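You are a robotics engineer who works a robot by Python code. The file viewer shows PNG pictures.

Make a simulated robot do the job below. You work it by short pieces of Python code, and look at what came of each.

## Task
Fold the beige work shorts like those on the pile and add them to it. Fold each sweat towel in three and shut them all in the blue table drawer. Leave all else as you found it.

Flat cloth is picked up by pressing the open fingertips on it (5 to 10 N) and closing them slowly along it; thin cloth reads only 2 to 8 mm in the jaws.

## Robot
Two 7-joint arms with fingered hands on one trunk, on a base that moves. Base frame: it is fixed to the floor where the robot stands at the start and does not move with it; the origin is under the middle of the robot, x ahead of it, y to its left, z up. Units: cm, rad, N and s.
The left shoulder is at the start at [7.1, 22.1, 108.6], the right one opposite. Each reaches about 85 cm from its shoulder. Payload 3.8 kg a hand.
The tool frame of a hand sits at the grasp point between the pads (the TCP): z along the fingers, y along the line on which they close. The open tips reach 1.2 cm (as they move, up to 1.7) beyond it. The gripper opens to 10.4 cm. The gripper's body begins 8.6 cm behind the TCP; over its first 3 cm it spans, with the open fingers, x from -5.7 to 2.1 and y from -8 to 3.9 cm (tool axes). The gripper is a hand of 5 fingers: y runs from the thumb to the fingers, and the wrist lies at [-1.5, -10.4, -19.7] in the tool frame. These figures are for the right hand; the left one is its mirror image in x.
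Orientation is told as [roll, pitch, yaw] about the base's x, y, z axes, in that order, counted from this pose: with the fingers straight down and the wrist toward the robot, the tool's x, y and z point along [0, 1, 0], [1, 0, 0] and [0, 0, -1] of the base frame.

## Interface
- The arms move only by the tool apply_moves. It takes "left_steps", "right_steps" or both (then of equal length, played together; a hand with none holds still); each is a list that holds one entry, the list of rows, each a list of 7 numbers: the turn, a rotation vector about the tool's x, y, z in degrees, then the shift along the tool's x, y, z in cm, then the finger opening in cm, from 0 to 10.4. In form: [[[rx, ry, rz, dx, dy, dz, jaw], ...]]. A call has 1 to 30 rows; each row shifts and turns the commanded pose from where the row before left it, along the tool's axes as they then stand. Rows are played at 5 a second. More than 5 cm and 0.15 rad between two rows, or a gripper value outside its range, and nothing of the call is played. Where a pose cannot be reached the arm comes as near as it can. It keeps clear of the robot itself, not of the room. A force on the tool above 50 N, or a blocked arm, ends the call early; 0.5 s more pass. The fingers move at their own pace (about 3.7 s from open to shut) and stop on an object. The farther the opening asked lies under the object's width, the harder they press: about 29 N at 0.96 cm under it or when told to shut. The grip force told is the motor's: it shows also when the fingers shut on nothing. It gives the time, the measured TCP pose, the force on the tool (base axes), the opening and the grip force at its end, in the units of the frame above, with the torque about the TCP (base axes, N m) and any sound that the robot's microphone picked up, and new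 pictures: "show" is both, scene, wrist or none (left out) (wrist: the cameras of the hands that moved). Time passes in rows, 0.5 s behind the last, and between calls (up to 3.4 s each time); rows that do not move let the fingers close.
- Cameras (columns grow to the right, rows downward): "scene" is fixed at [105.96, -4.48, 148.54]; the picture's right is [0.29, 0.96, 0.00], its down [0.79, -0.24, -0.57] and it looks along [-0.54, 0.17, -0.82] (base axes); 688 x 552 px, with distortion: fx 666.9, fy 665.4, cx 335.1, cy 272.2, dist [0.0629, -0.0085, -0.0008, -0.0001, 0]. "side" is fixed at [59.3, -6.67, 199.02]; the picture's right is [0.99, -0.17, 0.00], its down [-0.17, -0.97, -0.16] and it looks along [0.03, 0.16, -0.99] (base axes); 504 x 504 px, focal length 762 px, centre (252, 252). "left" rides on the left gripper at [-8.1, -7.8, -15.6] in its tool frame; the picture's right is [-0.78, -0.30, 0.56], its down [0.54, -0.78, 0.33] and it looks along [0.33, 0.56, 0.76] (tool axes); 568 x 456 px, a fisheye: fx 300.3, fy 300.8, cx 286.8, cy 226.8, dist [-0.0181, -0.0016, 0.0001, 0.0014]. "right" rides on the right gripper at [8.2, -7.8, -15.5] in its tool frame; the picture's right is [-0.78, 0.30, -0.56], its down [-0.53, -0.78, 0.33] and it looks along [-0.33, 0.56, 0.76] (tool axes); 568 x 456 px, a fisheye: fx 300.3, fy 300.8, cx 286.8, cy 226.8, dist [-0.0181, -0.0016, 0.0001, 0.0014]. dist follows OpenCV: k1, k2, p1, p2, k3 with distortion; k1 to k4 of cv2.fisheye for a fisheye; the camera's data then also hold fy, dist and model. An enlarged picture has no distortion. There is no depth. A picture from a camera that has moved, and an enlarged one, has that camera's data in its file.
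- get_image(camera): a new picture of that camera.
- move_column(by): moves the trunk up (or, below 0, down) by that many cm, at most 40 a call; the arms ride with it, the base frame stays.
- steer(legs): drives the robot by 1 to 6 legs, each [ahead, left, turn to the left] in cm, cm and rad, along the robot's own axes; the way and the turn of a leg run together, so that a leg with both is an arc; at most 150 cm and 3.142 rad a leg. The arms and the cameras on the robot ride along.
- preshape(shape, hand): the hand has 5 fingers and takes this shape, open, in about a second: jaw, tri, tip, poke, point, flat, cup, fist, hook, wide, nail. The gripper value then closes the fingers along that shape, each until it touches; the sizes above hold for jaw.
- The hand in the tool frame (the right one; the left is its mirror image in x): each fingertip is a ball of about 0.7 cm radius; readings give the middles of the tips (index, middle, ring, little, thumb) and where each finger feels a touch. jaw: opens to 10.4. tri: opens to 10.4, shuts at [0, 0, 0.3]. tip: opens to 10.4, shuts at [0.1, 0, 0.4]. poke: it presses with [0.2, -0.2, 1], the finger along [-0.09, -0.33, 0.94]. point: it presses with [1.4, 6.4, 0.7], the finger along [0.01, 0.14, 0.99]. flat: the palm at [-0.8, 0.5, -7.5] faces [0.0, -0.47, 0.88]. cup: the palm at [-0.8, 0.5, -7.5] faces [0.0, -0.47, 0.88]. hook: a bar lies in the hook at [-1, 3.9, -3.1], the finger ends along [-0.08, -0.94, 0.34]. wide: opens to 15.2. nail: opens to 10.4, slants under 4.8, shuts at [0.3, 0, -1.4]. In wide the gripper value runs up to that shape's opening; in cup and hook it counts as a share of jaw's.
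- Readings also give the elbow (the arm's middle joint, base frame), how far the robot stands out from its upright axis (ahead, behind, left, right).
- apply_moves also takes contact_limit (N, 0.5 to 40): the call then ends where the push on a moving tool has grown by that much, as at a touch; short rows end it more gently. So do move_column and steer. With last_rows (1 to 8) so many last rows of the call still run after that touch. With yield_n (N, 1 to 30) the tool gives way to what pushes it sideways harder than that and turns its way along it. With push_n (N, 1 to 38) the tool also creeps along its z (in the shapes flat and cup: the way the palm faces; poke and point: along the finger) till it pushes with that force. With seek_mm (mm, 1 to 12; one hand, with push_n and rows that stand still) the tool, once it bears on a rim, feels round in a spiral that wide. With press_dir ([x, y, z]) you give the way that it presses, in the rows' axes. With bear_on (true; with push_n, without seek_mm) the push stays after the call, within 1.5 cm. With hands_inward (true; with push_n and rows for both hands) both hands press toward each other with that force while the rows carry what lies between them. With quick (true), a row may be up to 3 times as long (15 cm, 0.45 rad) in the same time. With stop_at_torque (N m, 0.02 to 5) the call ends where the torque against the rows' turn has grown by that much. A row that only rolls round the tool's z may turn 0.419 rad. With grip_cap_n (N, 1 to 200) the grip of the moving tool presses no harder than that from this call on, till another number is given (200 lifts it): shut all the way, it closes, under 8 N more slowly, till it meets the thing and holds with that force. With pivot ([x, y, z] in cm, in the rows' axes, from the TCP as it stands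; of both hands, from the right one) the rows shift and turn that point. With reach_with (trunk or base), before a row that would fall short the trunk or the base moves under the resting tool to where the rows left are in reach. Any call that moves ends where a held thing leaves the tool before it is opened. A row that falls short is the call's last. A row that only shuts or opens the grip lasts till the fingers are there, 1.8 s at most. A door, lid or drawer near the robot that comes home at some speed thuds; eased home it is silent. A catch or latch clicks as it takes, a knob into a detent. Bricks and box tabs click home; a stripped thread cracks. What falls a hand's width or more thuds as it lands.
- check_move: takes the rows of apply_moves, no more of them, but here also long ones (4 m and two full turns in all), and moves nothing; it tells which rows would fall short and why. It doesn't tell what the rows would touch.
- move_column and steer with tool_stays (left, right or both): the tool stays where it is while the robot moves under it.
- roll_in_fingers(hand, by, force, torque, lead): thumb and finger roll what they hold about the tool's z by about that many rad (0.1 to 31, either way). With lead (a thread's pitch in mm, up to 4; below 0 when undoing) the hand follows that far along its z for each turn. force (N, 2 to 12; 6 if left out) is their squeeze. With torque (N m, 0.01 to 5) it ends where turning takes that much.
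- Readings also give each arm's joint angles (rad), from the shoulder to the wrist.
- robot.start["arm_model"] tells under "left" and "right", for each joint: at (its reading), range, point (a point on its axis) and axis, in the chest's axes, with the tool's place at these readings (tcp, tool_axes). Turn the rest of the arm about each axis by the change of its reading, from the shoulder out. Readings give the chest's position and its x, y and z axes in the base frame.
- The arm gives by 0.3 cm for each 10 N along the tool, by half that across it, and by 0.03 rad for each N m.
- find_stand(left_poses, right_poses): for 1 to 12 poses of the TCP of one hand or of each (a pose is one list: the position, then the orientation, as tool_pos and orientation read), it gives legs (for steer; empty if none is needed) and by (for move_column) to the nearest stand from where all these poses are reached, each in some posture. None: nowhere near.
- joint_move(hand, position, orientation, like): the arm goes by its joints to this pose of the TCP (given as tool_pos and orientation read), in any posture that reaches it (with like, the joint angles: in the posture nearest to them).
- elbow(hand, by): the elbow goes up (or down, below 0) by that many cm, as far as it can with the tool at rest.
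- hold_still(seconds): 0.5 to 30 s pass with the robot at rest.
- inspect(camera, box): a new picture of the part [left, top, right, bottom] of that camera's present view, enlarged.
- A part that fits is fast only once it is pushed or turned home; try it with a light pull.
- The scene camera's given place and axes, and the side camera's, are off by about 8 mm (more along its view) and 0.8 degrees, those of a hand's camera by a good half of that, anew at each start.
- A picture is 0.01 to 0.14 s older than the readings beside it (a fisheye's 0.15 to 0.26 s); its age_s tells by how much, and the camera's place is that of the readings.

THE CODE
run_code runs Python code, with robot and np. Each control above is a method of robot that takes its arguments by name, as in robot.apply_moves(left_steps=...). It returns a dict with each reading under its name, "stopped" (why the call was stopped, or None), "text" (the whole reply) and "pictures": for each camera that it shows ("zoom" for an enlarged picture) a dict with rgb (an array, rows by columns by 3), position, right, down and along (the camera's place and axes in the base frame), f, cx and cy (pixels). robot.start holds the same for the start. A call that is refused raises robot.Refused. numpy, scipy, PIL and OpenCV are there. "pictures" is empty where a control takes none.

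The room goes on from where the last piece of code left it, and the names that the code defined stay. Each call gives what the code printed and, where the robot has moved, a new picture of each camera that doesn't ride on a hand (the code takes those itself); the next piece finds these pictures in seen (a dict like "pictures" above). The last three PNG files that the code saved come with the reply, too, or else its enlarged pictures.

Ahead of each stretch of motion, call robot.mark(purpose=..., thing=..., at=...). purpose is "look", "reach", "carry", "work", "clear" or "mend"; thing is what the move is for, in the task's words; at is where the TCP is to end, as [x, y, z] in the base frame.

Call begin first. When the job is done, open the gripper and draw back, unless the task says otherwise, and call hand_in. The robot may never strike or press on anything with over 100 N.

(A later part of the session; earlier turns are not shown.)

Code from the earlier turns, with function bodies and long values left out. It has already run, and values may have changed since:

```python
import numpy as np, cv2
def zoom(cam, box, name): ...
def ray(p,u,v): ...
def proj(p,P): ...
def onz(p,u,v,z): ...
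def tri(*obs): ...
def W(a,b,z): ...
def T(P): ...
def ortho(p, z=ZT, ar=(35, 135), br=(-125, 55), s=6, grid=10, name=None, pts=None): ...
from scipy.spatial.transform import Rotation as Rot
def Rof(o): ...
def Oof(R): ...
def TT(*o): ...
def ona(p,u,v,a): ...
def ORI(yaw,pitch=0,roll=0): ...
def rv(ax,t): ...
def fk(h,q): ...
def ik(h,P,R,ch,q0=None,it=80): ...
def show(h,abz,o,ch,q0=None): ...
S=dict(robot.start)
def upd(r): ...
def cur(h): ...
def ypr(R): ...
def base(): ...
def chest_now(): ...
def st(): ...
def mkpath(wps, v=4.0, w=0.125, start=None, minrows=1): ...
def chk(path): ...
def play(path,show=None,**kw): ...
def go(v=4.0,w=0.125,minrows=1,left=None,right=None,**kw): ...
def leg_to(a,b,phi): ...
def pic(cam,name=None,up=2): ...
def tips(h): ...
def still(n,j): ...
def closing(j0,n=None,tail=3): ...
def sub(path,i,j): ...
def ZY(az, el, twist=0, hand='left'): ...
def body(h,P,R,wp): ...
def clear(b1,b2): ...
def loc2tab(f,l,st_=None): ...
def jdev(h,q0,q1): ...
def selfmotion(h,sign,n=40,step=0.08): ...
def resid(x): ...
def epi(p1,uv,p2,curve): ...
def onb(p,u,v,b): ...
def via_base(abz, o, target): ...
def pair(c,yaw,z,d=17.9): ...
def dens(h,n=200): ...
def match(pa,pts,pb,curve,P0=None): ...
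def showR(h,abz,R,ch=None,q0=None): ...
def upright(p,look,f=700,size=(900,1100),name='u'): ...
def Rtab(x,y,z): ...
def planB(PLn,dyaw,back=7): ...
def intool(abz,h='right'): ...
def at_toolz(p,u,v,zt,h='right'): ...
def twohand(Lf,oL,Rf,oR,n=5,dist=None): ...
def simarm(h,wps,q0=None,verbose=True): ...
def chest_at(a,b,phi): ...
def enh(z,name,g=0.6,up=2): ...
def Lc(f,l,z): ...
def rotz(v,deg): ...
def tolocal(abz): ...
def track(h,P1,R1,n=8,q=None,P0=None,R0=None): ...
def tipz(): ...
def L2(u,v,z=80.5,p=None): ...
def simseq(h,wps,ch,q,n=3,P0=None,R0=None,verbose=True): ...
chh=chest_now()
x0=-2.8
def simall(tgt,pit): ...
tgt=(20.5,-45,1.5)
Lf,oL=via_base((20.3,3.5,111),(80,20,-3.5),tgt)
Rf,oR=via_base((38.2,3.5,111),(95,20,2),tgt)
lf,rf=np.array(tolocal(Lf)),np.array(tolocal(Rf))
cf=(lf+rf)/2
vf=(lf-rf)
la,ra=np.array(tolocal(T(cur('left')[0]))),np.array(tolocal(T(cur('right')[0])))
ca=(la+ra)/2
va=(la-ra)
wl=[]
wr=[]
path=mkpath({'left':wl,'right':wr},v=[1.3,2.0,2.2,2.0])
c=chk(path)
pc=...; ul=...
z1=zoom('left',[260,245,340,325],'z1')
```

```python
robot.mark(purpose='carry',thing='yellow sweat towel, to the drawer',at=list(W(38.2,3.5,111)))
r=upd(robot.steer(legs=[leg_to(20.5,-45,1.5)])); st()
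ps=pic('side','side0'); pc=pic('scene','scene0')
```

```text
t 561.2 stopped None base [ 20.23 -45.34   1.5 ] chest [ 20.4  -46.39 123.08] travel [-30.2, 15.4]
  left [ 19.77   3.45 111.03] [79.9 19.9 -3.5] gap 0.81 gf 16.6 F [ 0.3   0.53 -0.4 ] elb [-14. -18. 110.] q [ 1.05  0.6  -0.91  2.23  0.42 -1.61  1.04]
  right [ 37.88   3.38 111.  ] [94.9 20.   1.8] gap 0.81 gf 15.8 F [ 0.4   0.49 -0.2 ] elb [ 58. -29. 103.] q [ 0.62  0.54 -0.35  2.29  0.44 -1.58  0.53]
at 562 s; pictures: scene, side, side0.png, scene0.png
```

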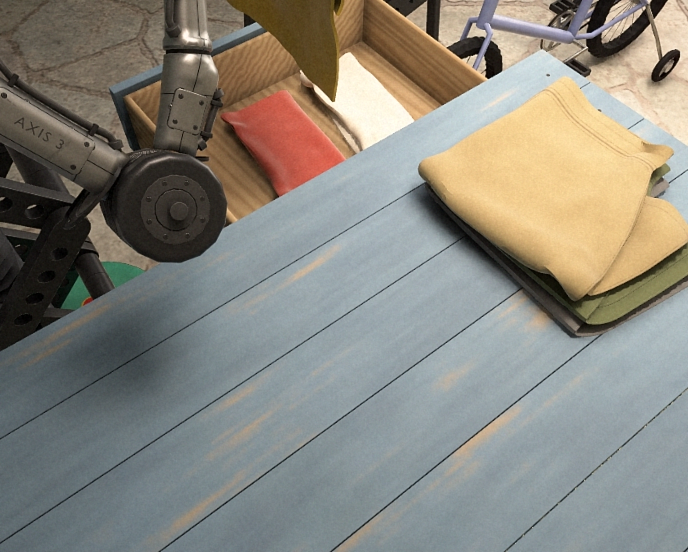

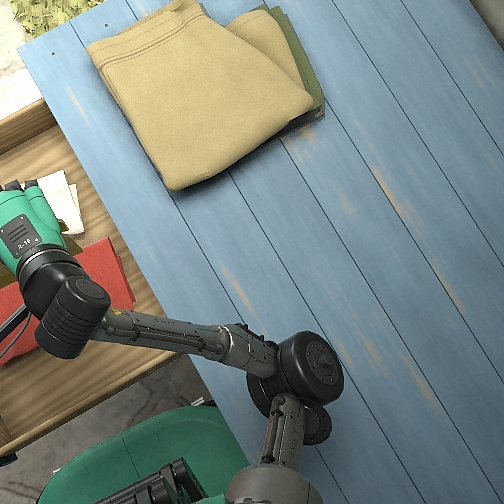

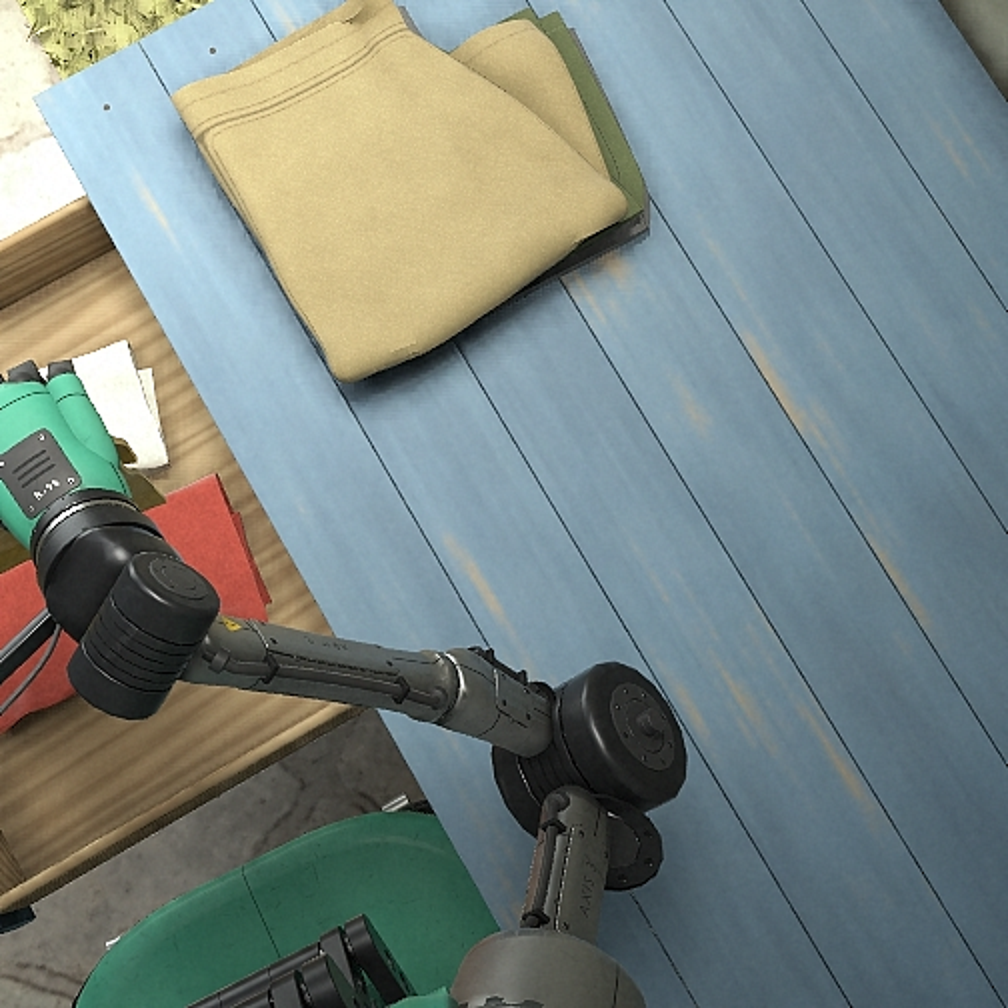

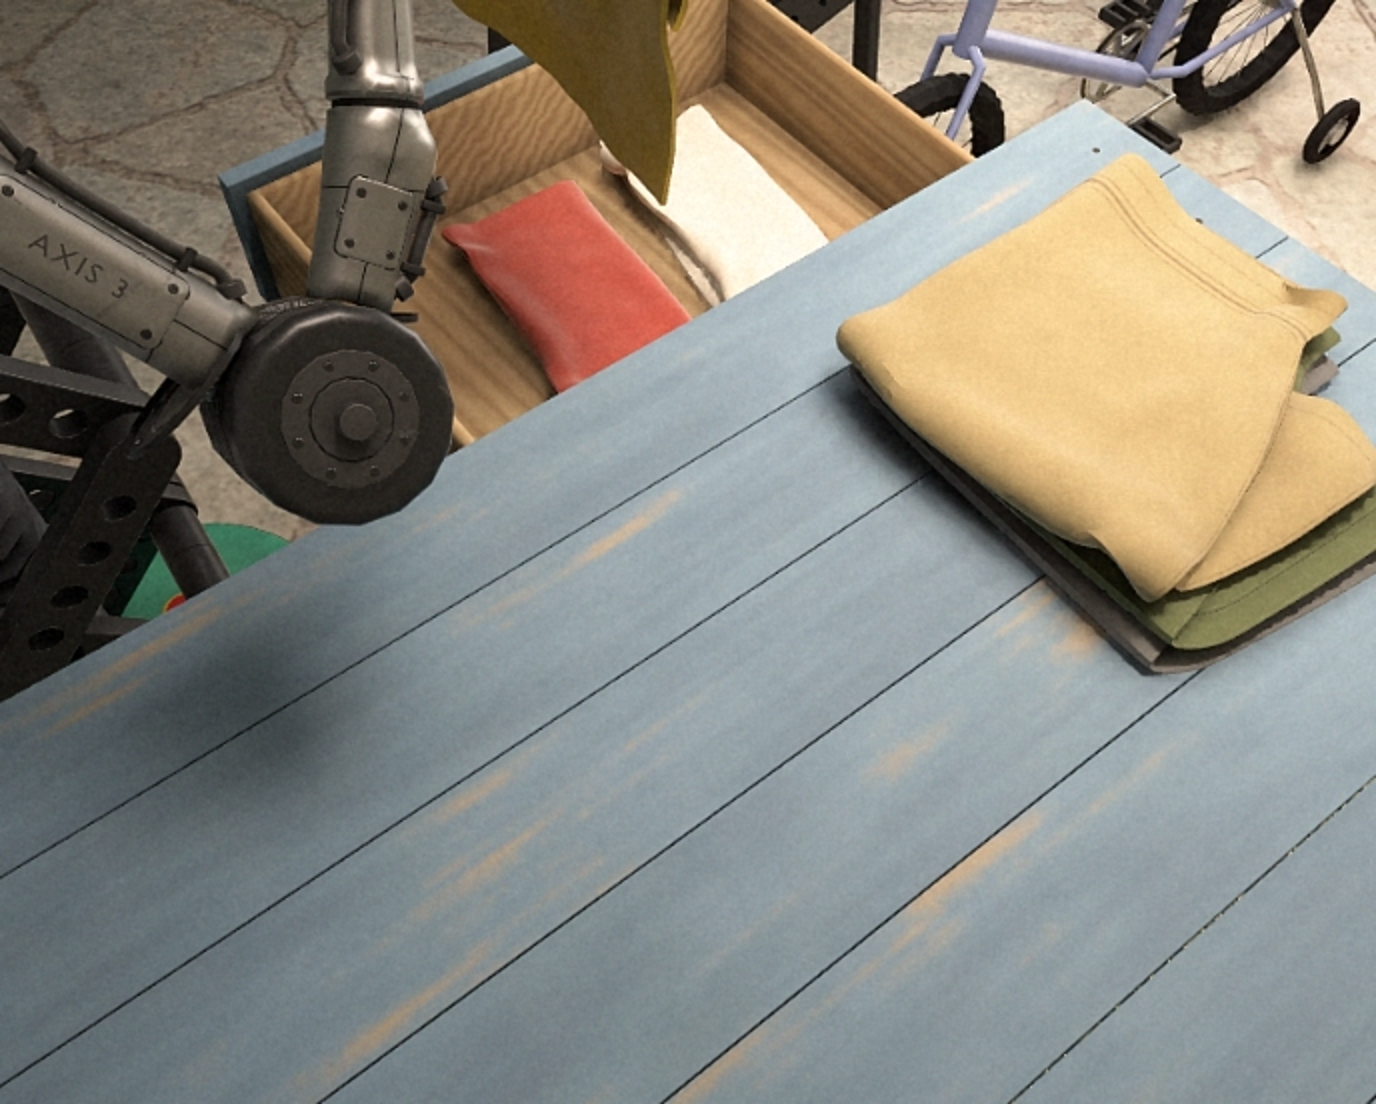

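```python
print('red near edge',[T(onz(ps,u/2,v/2,66)).round(1).tolist() for u,v in[(270,633),(190,652),(100,685),(20,720)]])
print('wall top inner',[T(onz(ps,u/2,v/2,75.5)).round(1).tolist() for u,v in[(362,686),(25,880)]])
print('red near edge scene',[T(onz(pc,u/2,v/2,66)).round(1).tolist() for u,v in[(557,392),(520,325),(470,262),(443,235)]])
def both(seq,v,aL=20.7,aR=38.7,**kw):
    wl=[((aL,b+(dl[0] if dl else 0),z),(80,p,-3.5),j) for b,z,p,j,*dl in seq]; wr=[((aR,b+(dl[1] if dl else 0),z),(95,p,2),j) for b,z,p,j,*dl in seq]
    return mkpath({'left':wl,'right':wr},v=v,**kw)
path=both([(0,101,14,0),(-1.8,95,9,0)],v=[2.4,1.6]); c=chk(path); print(c[0],c[1][:40])
if c[1].startswith('every'):
    robot.mark(purpose='carry',thing='yellow sweat towel, into the drawer',at=list(W(38.7,-1.8,95)))
    r=play(path); st()
    pl=pic('left'); pr=pic('right'); pc=pic('scene'); ps=pic('side')
    ul=upright(pl,(29,-3,74),f=800,size=(1000,900),name='ul')
    z3=zoom('scene',[130,0,390,230],'z3'); enh(z3,'z3',0.8,2)
    z1=zoom('side',[0,220,220,440],'z1'); enh(z1,'z1',0.8,2)
```

```text
red near edge [[40.9, -7.5, 66.0], [34.0, -5.4, 66.0], [25.9, -4.1, 66.0], [18.5, -3.3, 66.0]]
wall top inner [[46.2, -16.3, 75.5], [15.7, -16.4, 75.5]]
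red near edge scene [[35.3, -4.6, 66.0], [27.3, -2.9, 66.0], [18.4, -2.2, 66.0], [14.1, -2.2, 66.0]]
9 every row is in reach
left fingertips at
t 565.7 stopped None base [ 20.23 -45.33   1.5 ] chest [ 20.45 -46.35 123.06] travel [-30.2, 15.4]
  left [20.81 -1.76 94.99] [79.7  8.9 -3.4] gap 0.81 gf 16.0 F [ 0.01  1.17 -0.1 ] elb [-15. -22. 105.] q [ 0.79  0.64 -1.1   2.22  0.25 -1.5   1.16]
  right [38.67 -1.72 95.02] [95.1  8.9  2. ] gap 0.81 gf 16.5 F [ 0.36  0.4  -0.3 ] elb [ 60. -39.  99.] q [ 0.21  0.64 -0.37  2.3   0.34 -1.36  0.56]
at 567 s; pictures: scene, side, ul.png, z3.png, z1.png
```

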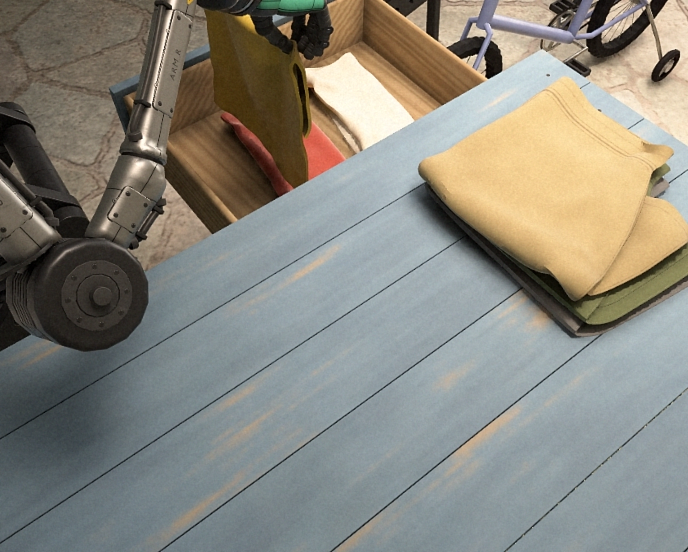

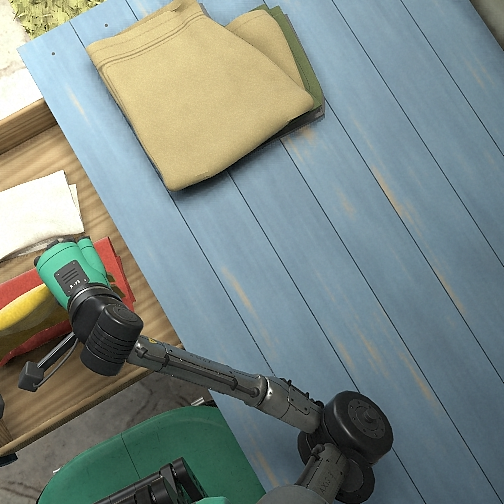

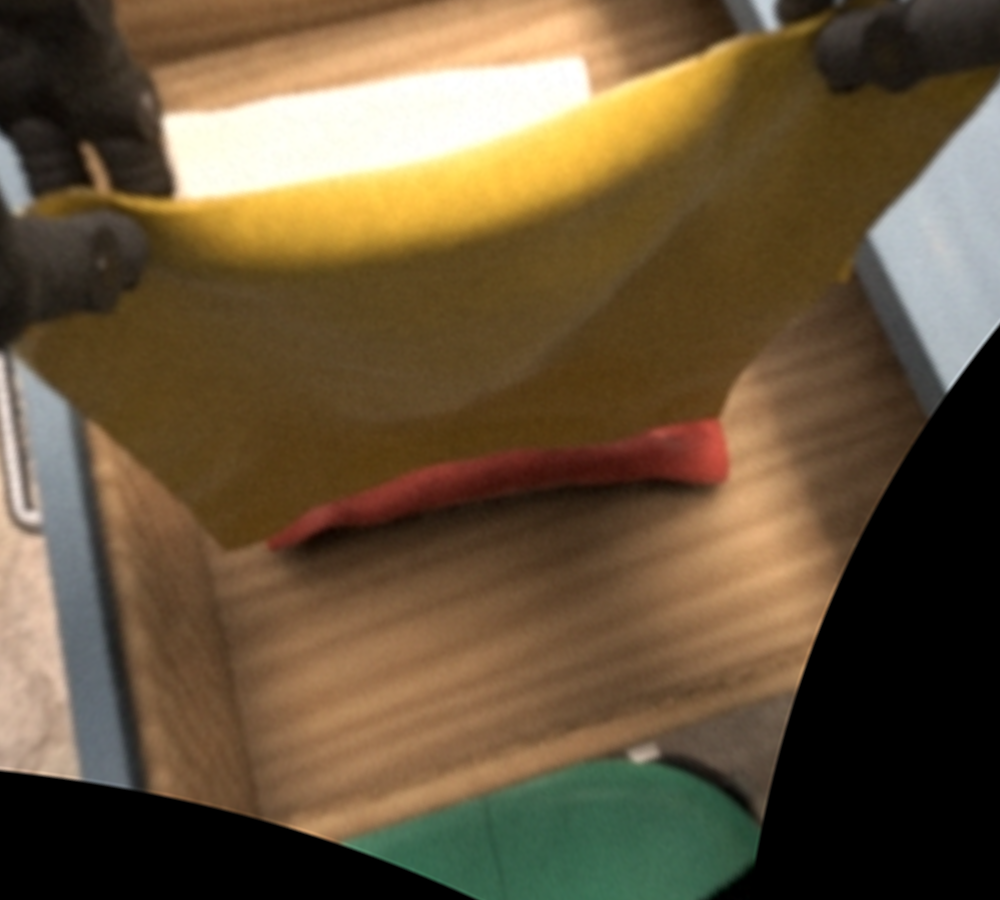

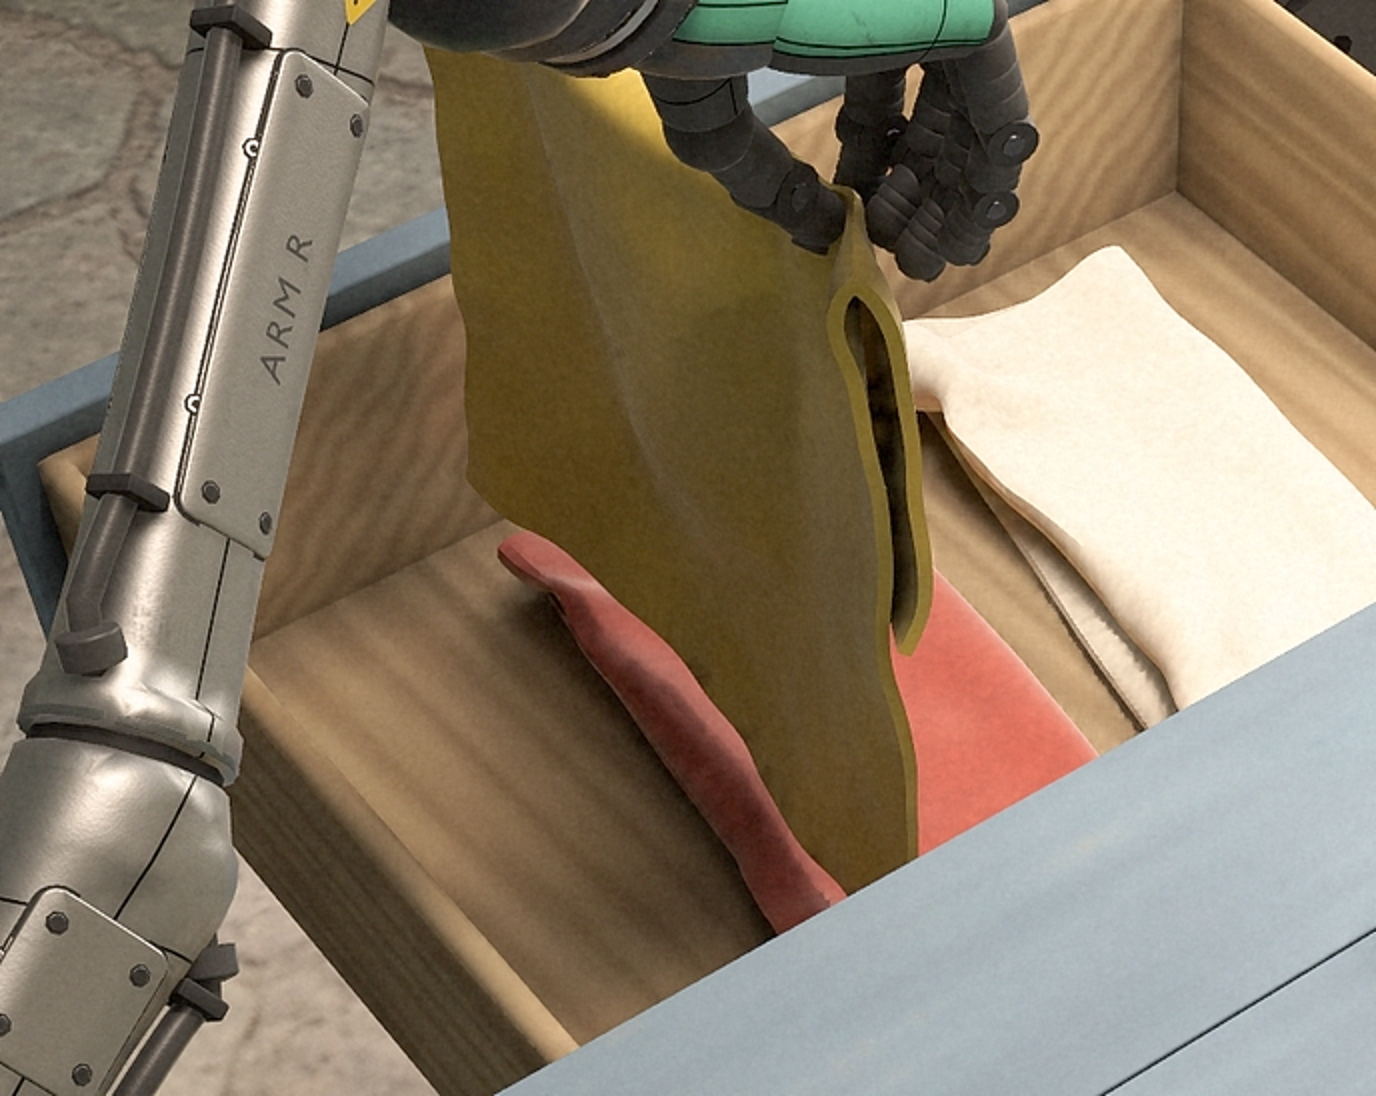

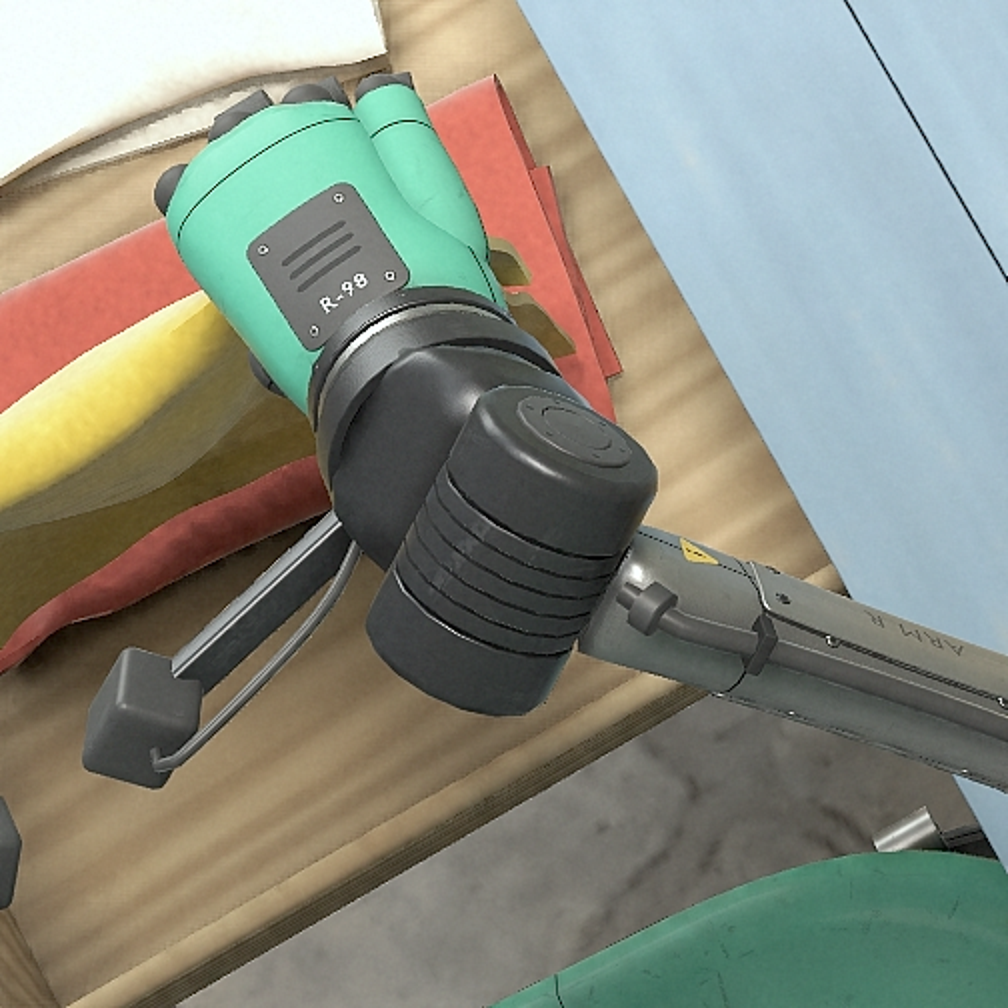

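```python
pr=pic('right'); pl=pic('left')
print('bottom right corner',[T(onz(z1,575/2,353/2,z_)).round(1).tolist() for z_ in(68,69)],TT((z1,575/2,353/2),(ul,718,418)))
print('bottom left',TT((z3,468/2,480/2),(ul,225,548)))
print('red left tip',TT((z3,498/2,552/2),(ul,268,544)))
print('flap corner',TT((z1,530/2,283/2),(z3,905/2,652/2)))
for z_ in(66.5,67.3):
    print(z_,'red far fold',[T(onz(ps,u/2,v/2,z_)).round(1).tolist() for u,v in[(217,474),(110,520),(0,568)]],T(onz(pc,570/2,181/2,z_)).round(1),T(onz(pc,690/2,318/2,z_)).round(1))
    print(z_,'bottom mid',[T(onz(z1,u/2,v/2,z_+1.5)).round(1).tolist() for u,v in[(315,458),(180,515),(40,610)]])
```

```text
bottom right corner [[41.2, -4.0, 68.0], [41.3, -4.2, 69.0]] (array([41.23, -3.63, 68.81]), [0.51, 0.51])
bottom left (array([14.95, -3.26, 70.84]), [0.13, 0.13])
red left tip (array([16.45, -3.21, 68.57]), [0.24, 0.24])
flap corner (array([42.59, -3.85, 84.02]), [0.14, 0.14])
66.5 red far fold [[43.6, 7.2, 66.5], [33.4, 8.2, 66.5], [23.1, 9.2, 66.5]] [15.6 10.5 66.5] [35.7  8.7 66.5]
66.5 bottom mid [[30.9, -2.6, 68.0], [25.5, -2.0, 68.0], [19.4, -2.5, 68.0]]
67.3 red far fold [[43.6, 7.0, 67.3], [33.6, 8.0, 67.3], [23.3, 9.0, 67.3]] [16.4 10.  67.3] [36.3  8.2 67.3]
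67.3 bottom mid [[31.0, -2.8, 68.8], [25.7, -2.1, 68.8], [19.6, -2.7, 68.8]]
at 567 s; pictures: none, as the robot has not moved
```

```python
def both(seq,v,aL=21.4,aR=39.2,sk=0.95,**kw):
    wl=[((aL,b+sk,z),(74.5,p,-3.5),j) for b,z,p,j in seq]; wr=[((aR,b-sk,z),(89.5,p,2),j) for b,z,p,j in seq]
    return mkpath({'left':wl,'right':wr},v=v,**kw)
x0=8.9
path=both([(3,96.8,8,0),(x0+1.3,96.3,6,0)],v=[1.7,1.5]); c=chk(path); print(c[0],c[1][:40])
if c[1].startswith('every'):
    robot.mark(purpose='carry',thing='yellow sweat towel, onto the red one in the drawer',at=list(W(39.2,x0+0.35,96.3)))
    r=play(path); st()
```

```text
9 every row is in reach
left fingertips at
t 569.1 stopped None base [ 20.23 -45.34   1.5 ] chest [ 20.46 -46.39 123.08] travel [-30.2, 15.4]
  left [21.31 11.11 96.3 ] [74.6  6.2 -3.7] gap 0.81 gf 16.0 F [-0.05  0.44 -0.6 ] elb [-12. -18. 108.] q [ 0.98  0.5  -1.01  1.74  0.53 -1.25  0.83]
  right [39.25  9.19 96.35] [89.6  6.3  2. ] gap 0.81 gf 15.7 F [ 0.49  0.46 -0.3 ] elb [ 55. -30. 101.] q [ 0.57  0.45 -0.45  1.88  0.34 -1.41  0.5 ]
at 569 s; pictures: scene, side
```

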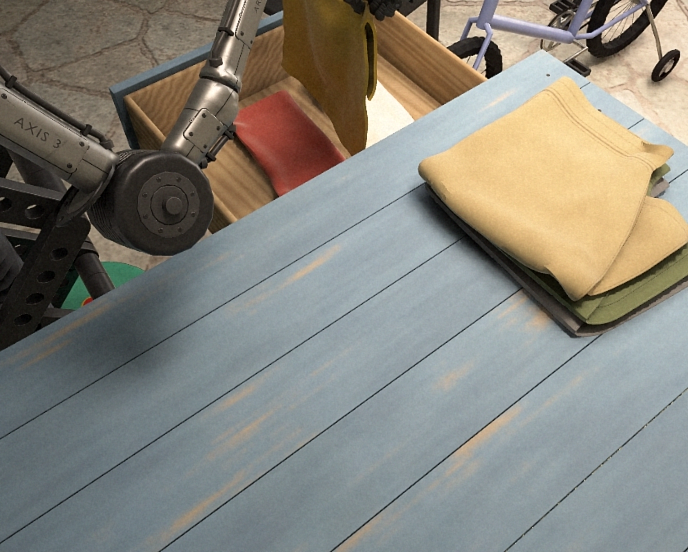

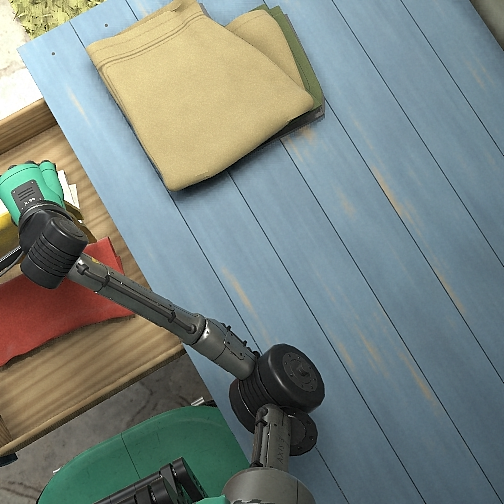

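```python
pl=pic('left'); pr=pic('right'); pc=pic('scene'); ps=pic('side')
ul=upright(pl,(29,7,74),f=800,size=(1000,900),name='ul')
z3=zoom('scene',[170,0,430,230],'z3'); enh(z3,'z3',0.8,2)
z1=zoom('side',[0,170,200,370],'z1'); enh(z1,'z1',0.8,2)
```

```text
at 572 s; pictures: ul.png, z3.png, z1.png
```

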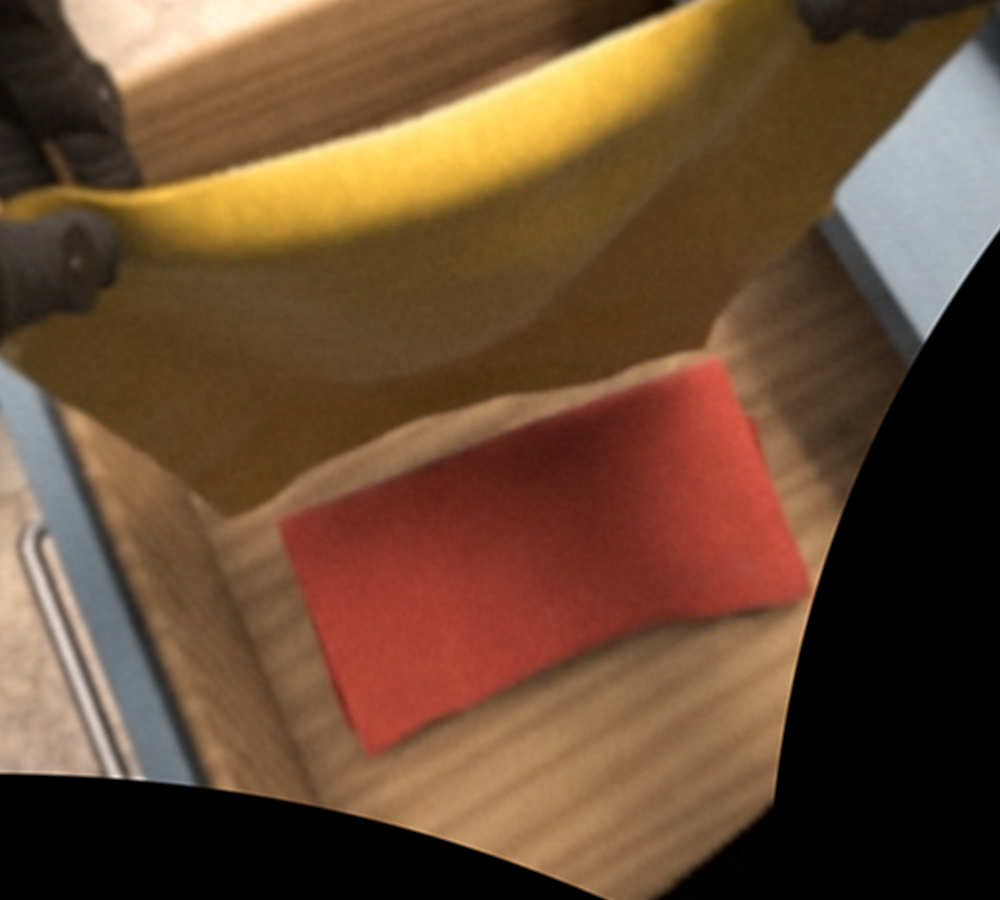

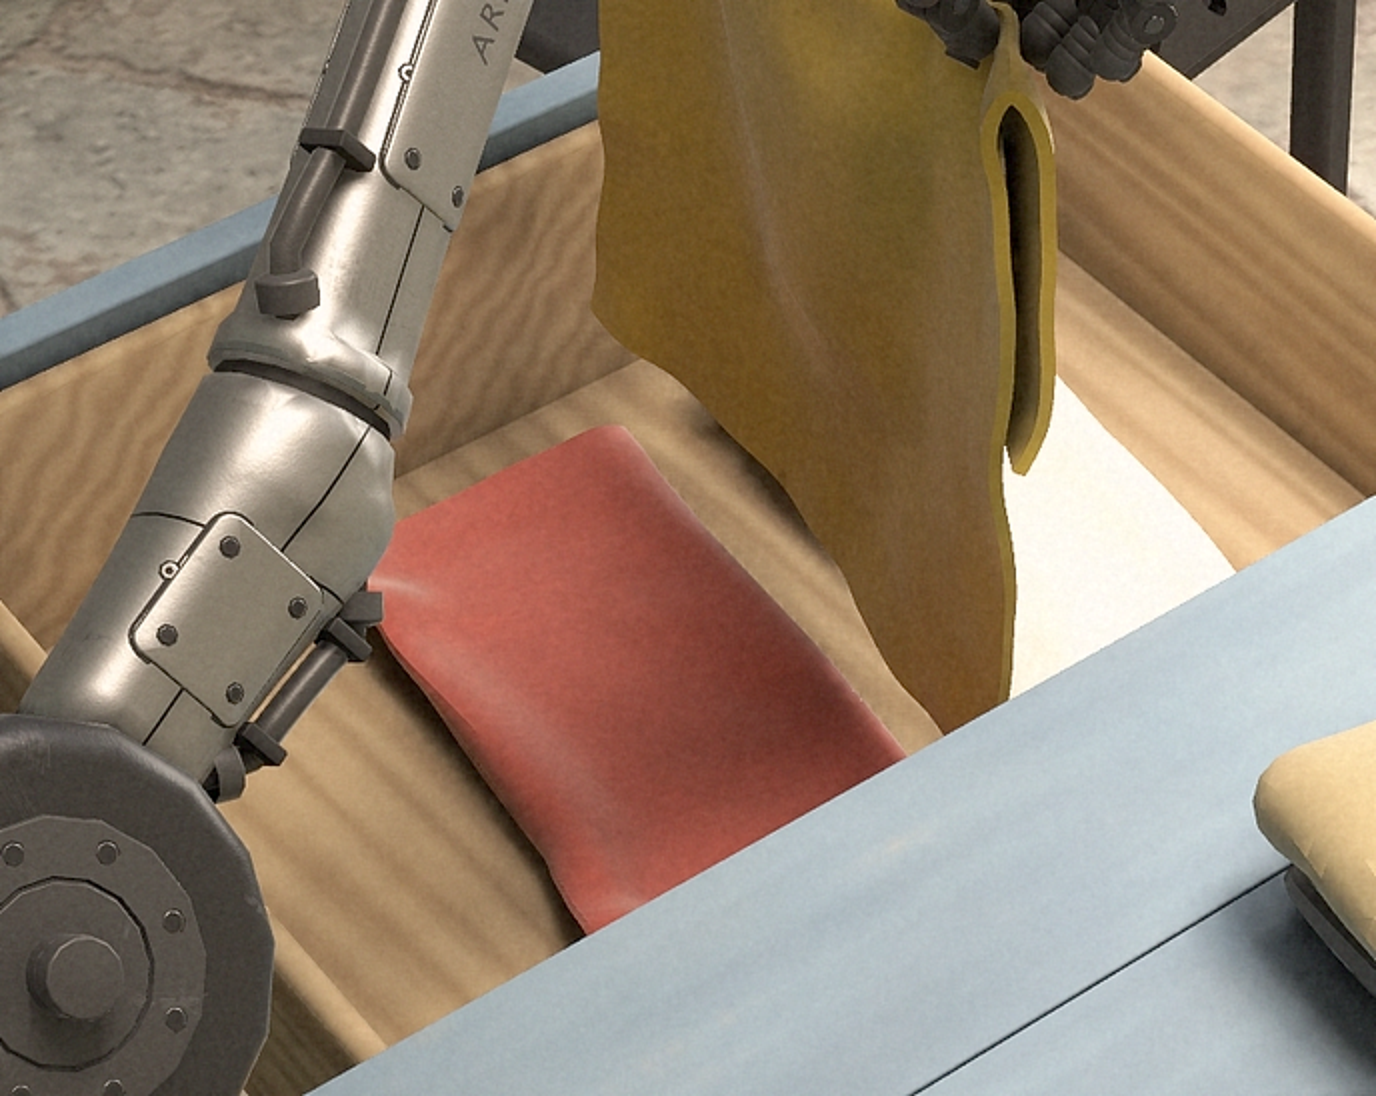

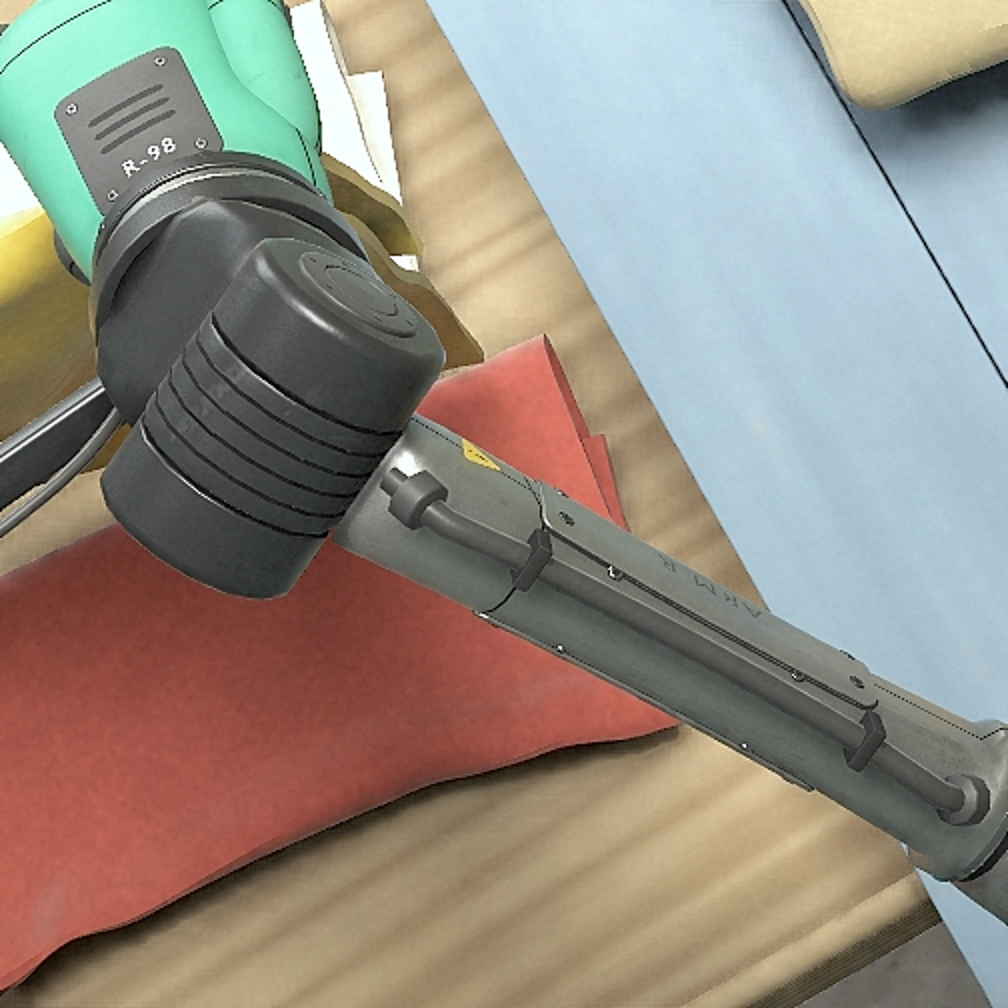

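```python
path=both([(9.3,93.4,5,0),(4.3,91.6,4,0),(0.4,87.6,3,0),(-2.6,83.7,2,0),(-4.5,80.2,0,0)],v=[1.2,1.6,1.6,1.5,1.2]); c=chk(path); print(c[0],c[1][:40])
if c[1].startswith('every'):
    robot.mark(purpose='work',thing='yellow sweat towel, fold in three',at=list(W(39.2,-5.45,80.2)))
    r=play(path); st()
    pl=pic('left'); pr=pic('right'); pc=pic('scene'); ps=pic('side')
    ul=upright(pl,(30,0,70),f=700,size=(1000,900),name='ul')
    z3=zoom('scene',[170,20,400,230],'z3'); enh(z3,'z3',0.8,2)
    z1=zoom('side',[0,200,190,390],'z1'); enh(z1,'z1',0.8,2)
```

```text
16 every row is in reach
left fingertips at
t 575.5 stopped None base [ 20.23 -45.33   1.5 ] chest [ 20.45 -46.36 123.1 ] travel [-30.2, 15.4]
  left [21.37 -3.51 80.22] [74.7  0.2 -3.5] gap 0.81 gf 16.1 F [ 0.37  0.72 -0.4 ] elb [-15. -25. 102.] q [ 0.63  0.6  -1.21  1.94  0.2  -1.19  1.11]
  right [39.11 -5.46 80.2 ] [89.5  0.   1.9] gap 0.81 gf 16.1 F [ 0.4   0.49 -0.2 ] elb [ 58. -44.  98.] q [ 0.01  0.61 -0.48  2.09  0.15 -1.16  0.67]
at 576 s; pictures: scene, side, ul.png, z3.png, z1.png
```

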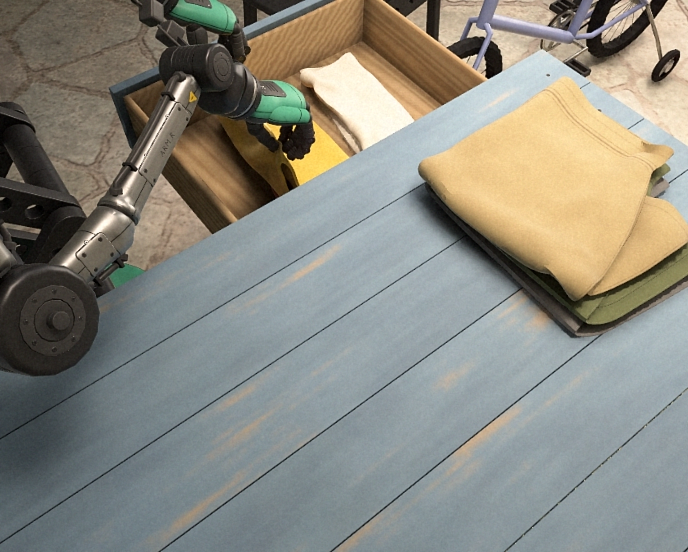

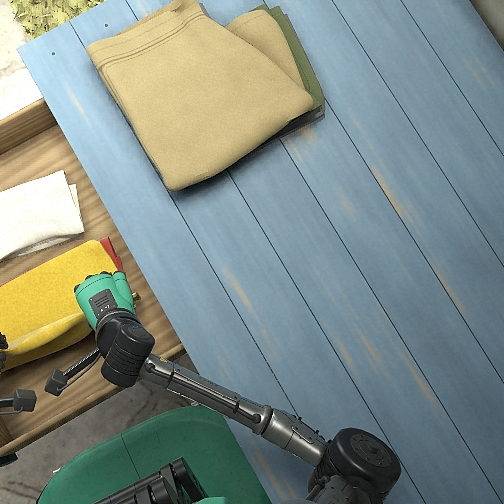

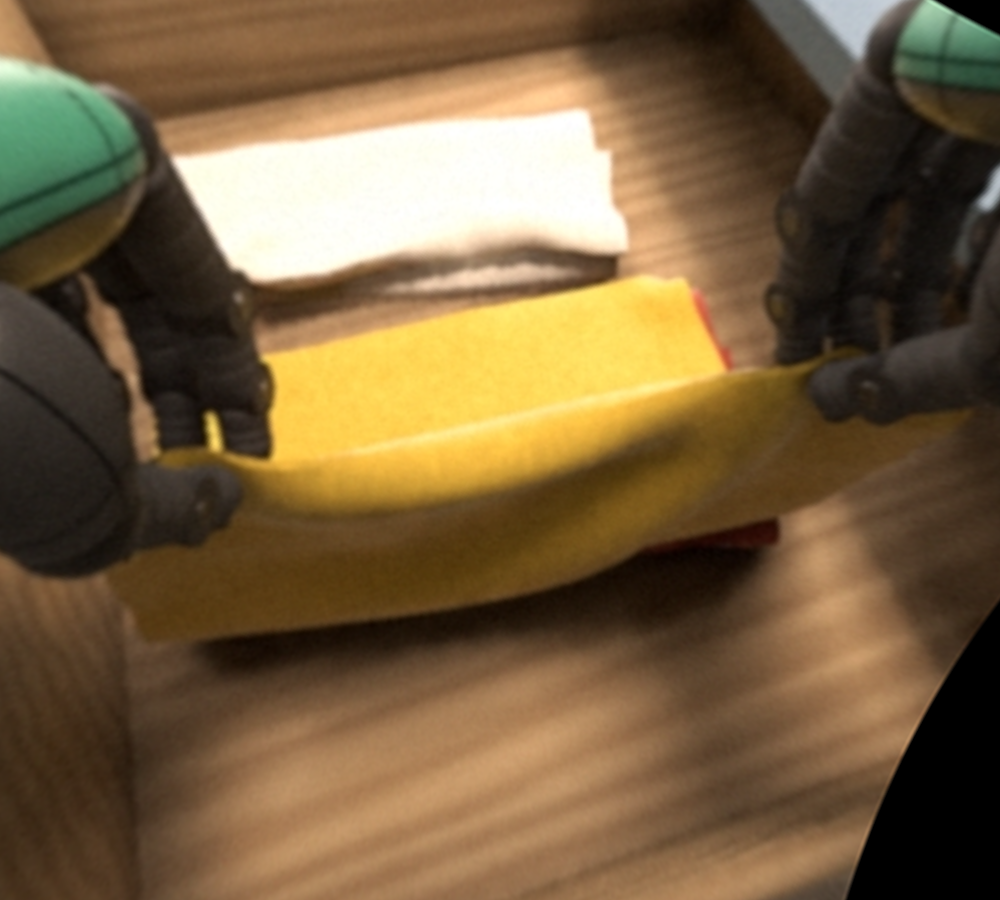

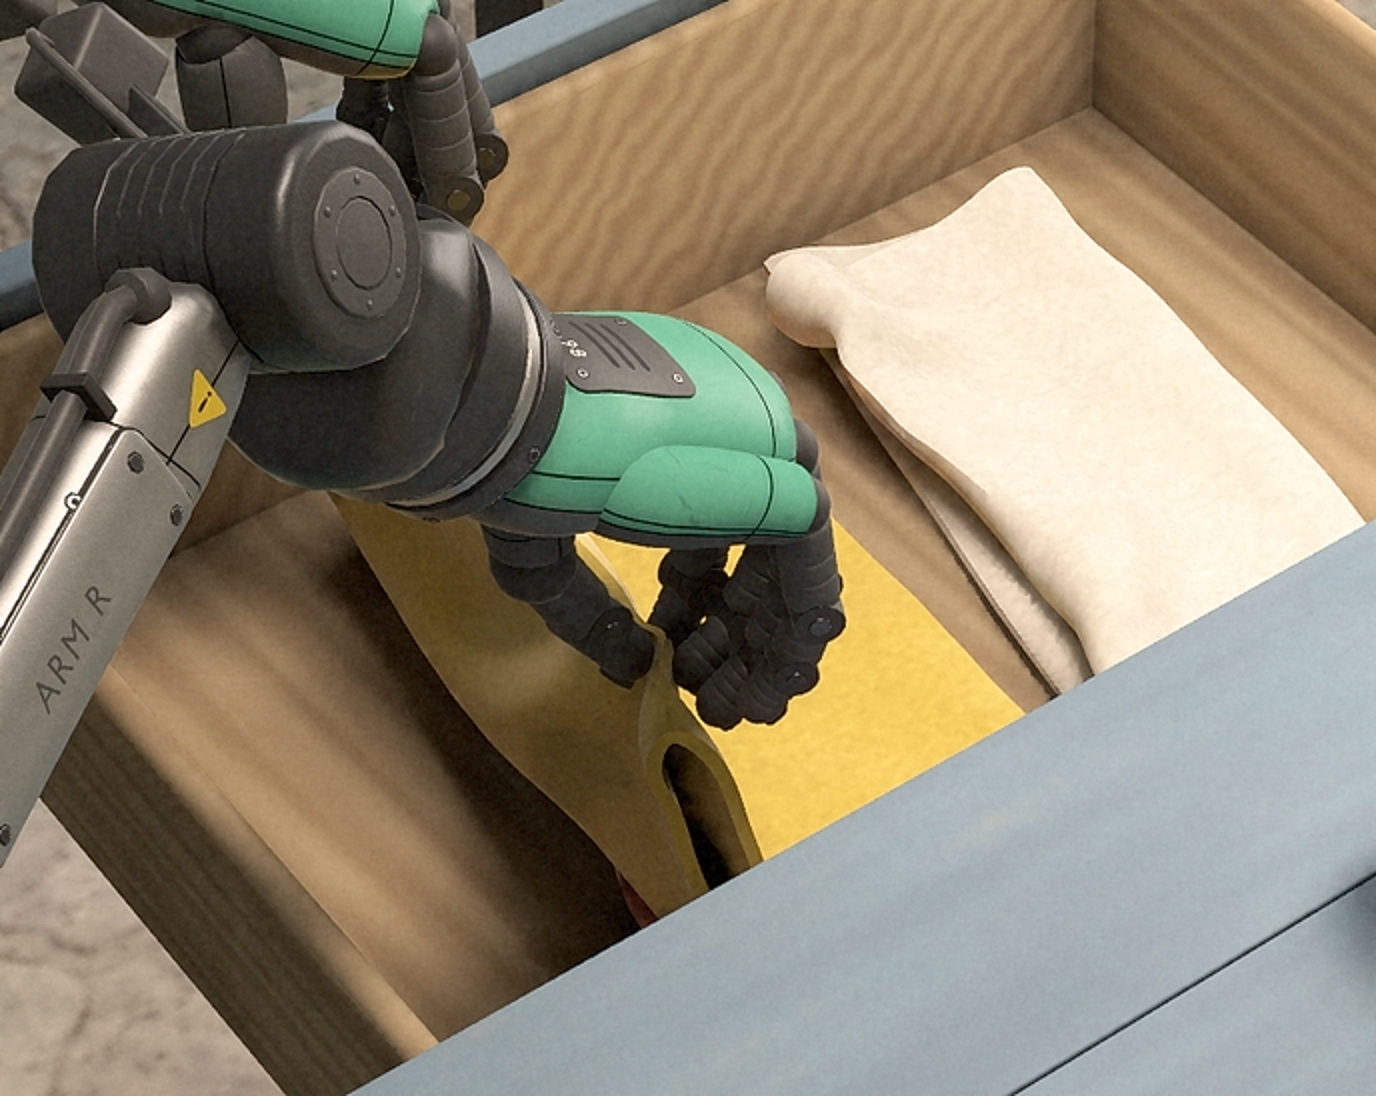

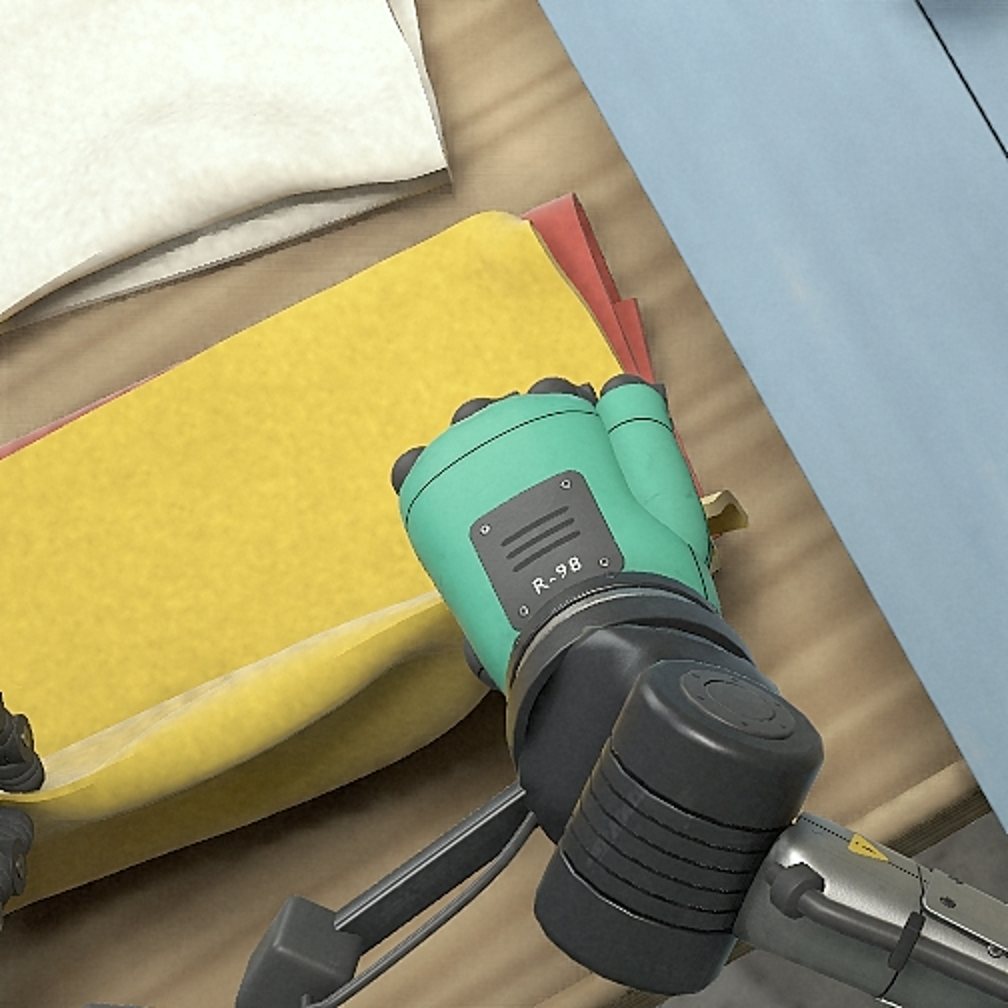

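```python
z2=zoom('side',[75,220,135,280],'z2'); enh(z2,'z2',1.0,2)
uv=proj(pl,W(41,7,67.5)); print(uv)
z4=zoom('left',[int(uv[0]-25),int(uv[1]-25),int(uv[0]+25),int(uv[1]+25)],'z4'); upright(z4,(41,7,67.5),f=4000,size=(700,700),name='z4')
ur=upright(pr,(28,3,68),f=800,size=(1000,800),name='ur')
print('free end',[T(onz(z1,u/2,v/2,67.2)).round(1).tolist() for u,v in[(530,222),(480,213),(330,283),(160,377),(0,460)]])
print('near bulge',[T(onz(z1,u/2,v/2,70)).round(1).tolist() for u,v in[(490,692),(400,765),(200,843),(20,908)]])
```

```text
[411.44090701 127.29486401]
free end [[41.9, 7.0, 67.2], [40.6, 8.1, 67.2], [35.2, 8.5, 67.2], [28.9, 8.5, 67.2], [23.1, 8.6, 67.2]]
near bulge [[33.9, -6.5, 70.0], [30.3, -7.2, 70.0], [23.7, -6.2, 70.0], [17.8, -5.1, 70.0]]
at 576 s; pictures: z2.png, z4.png, ur.png
```

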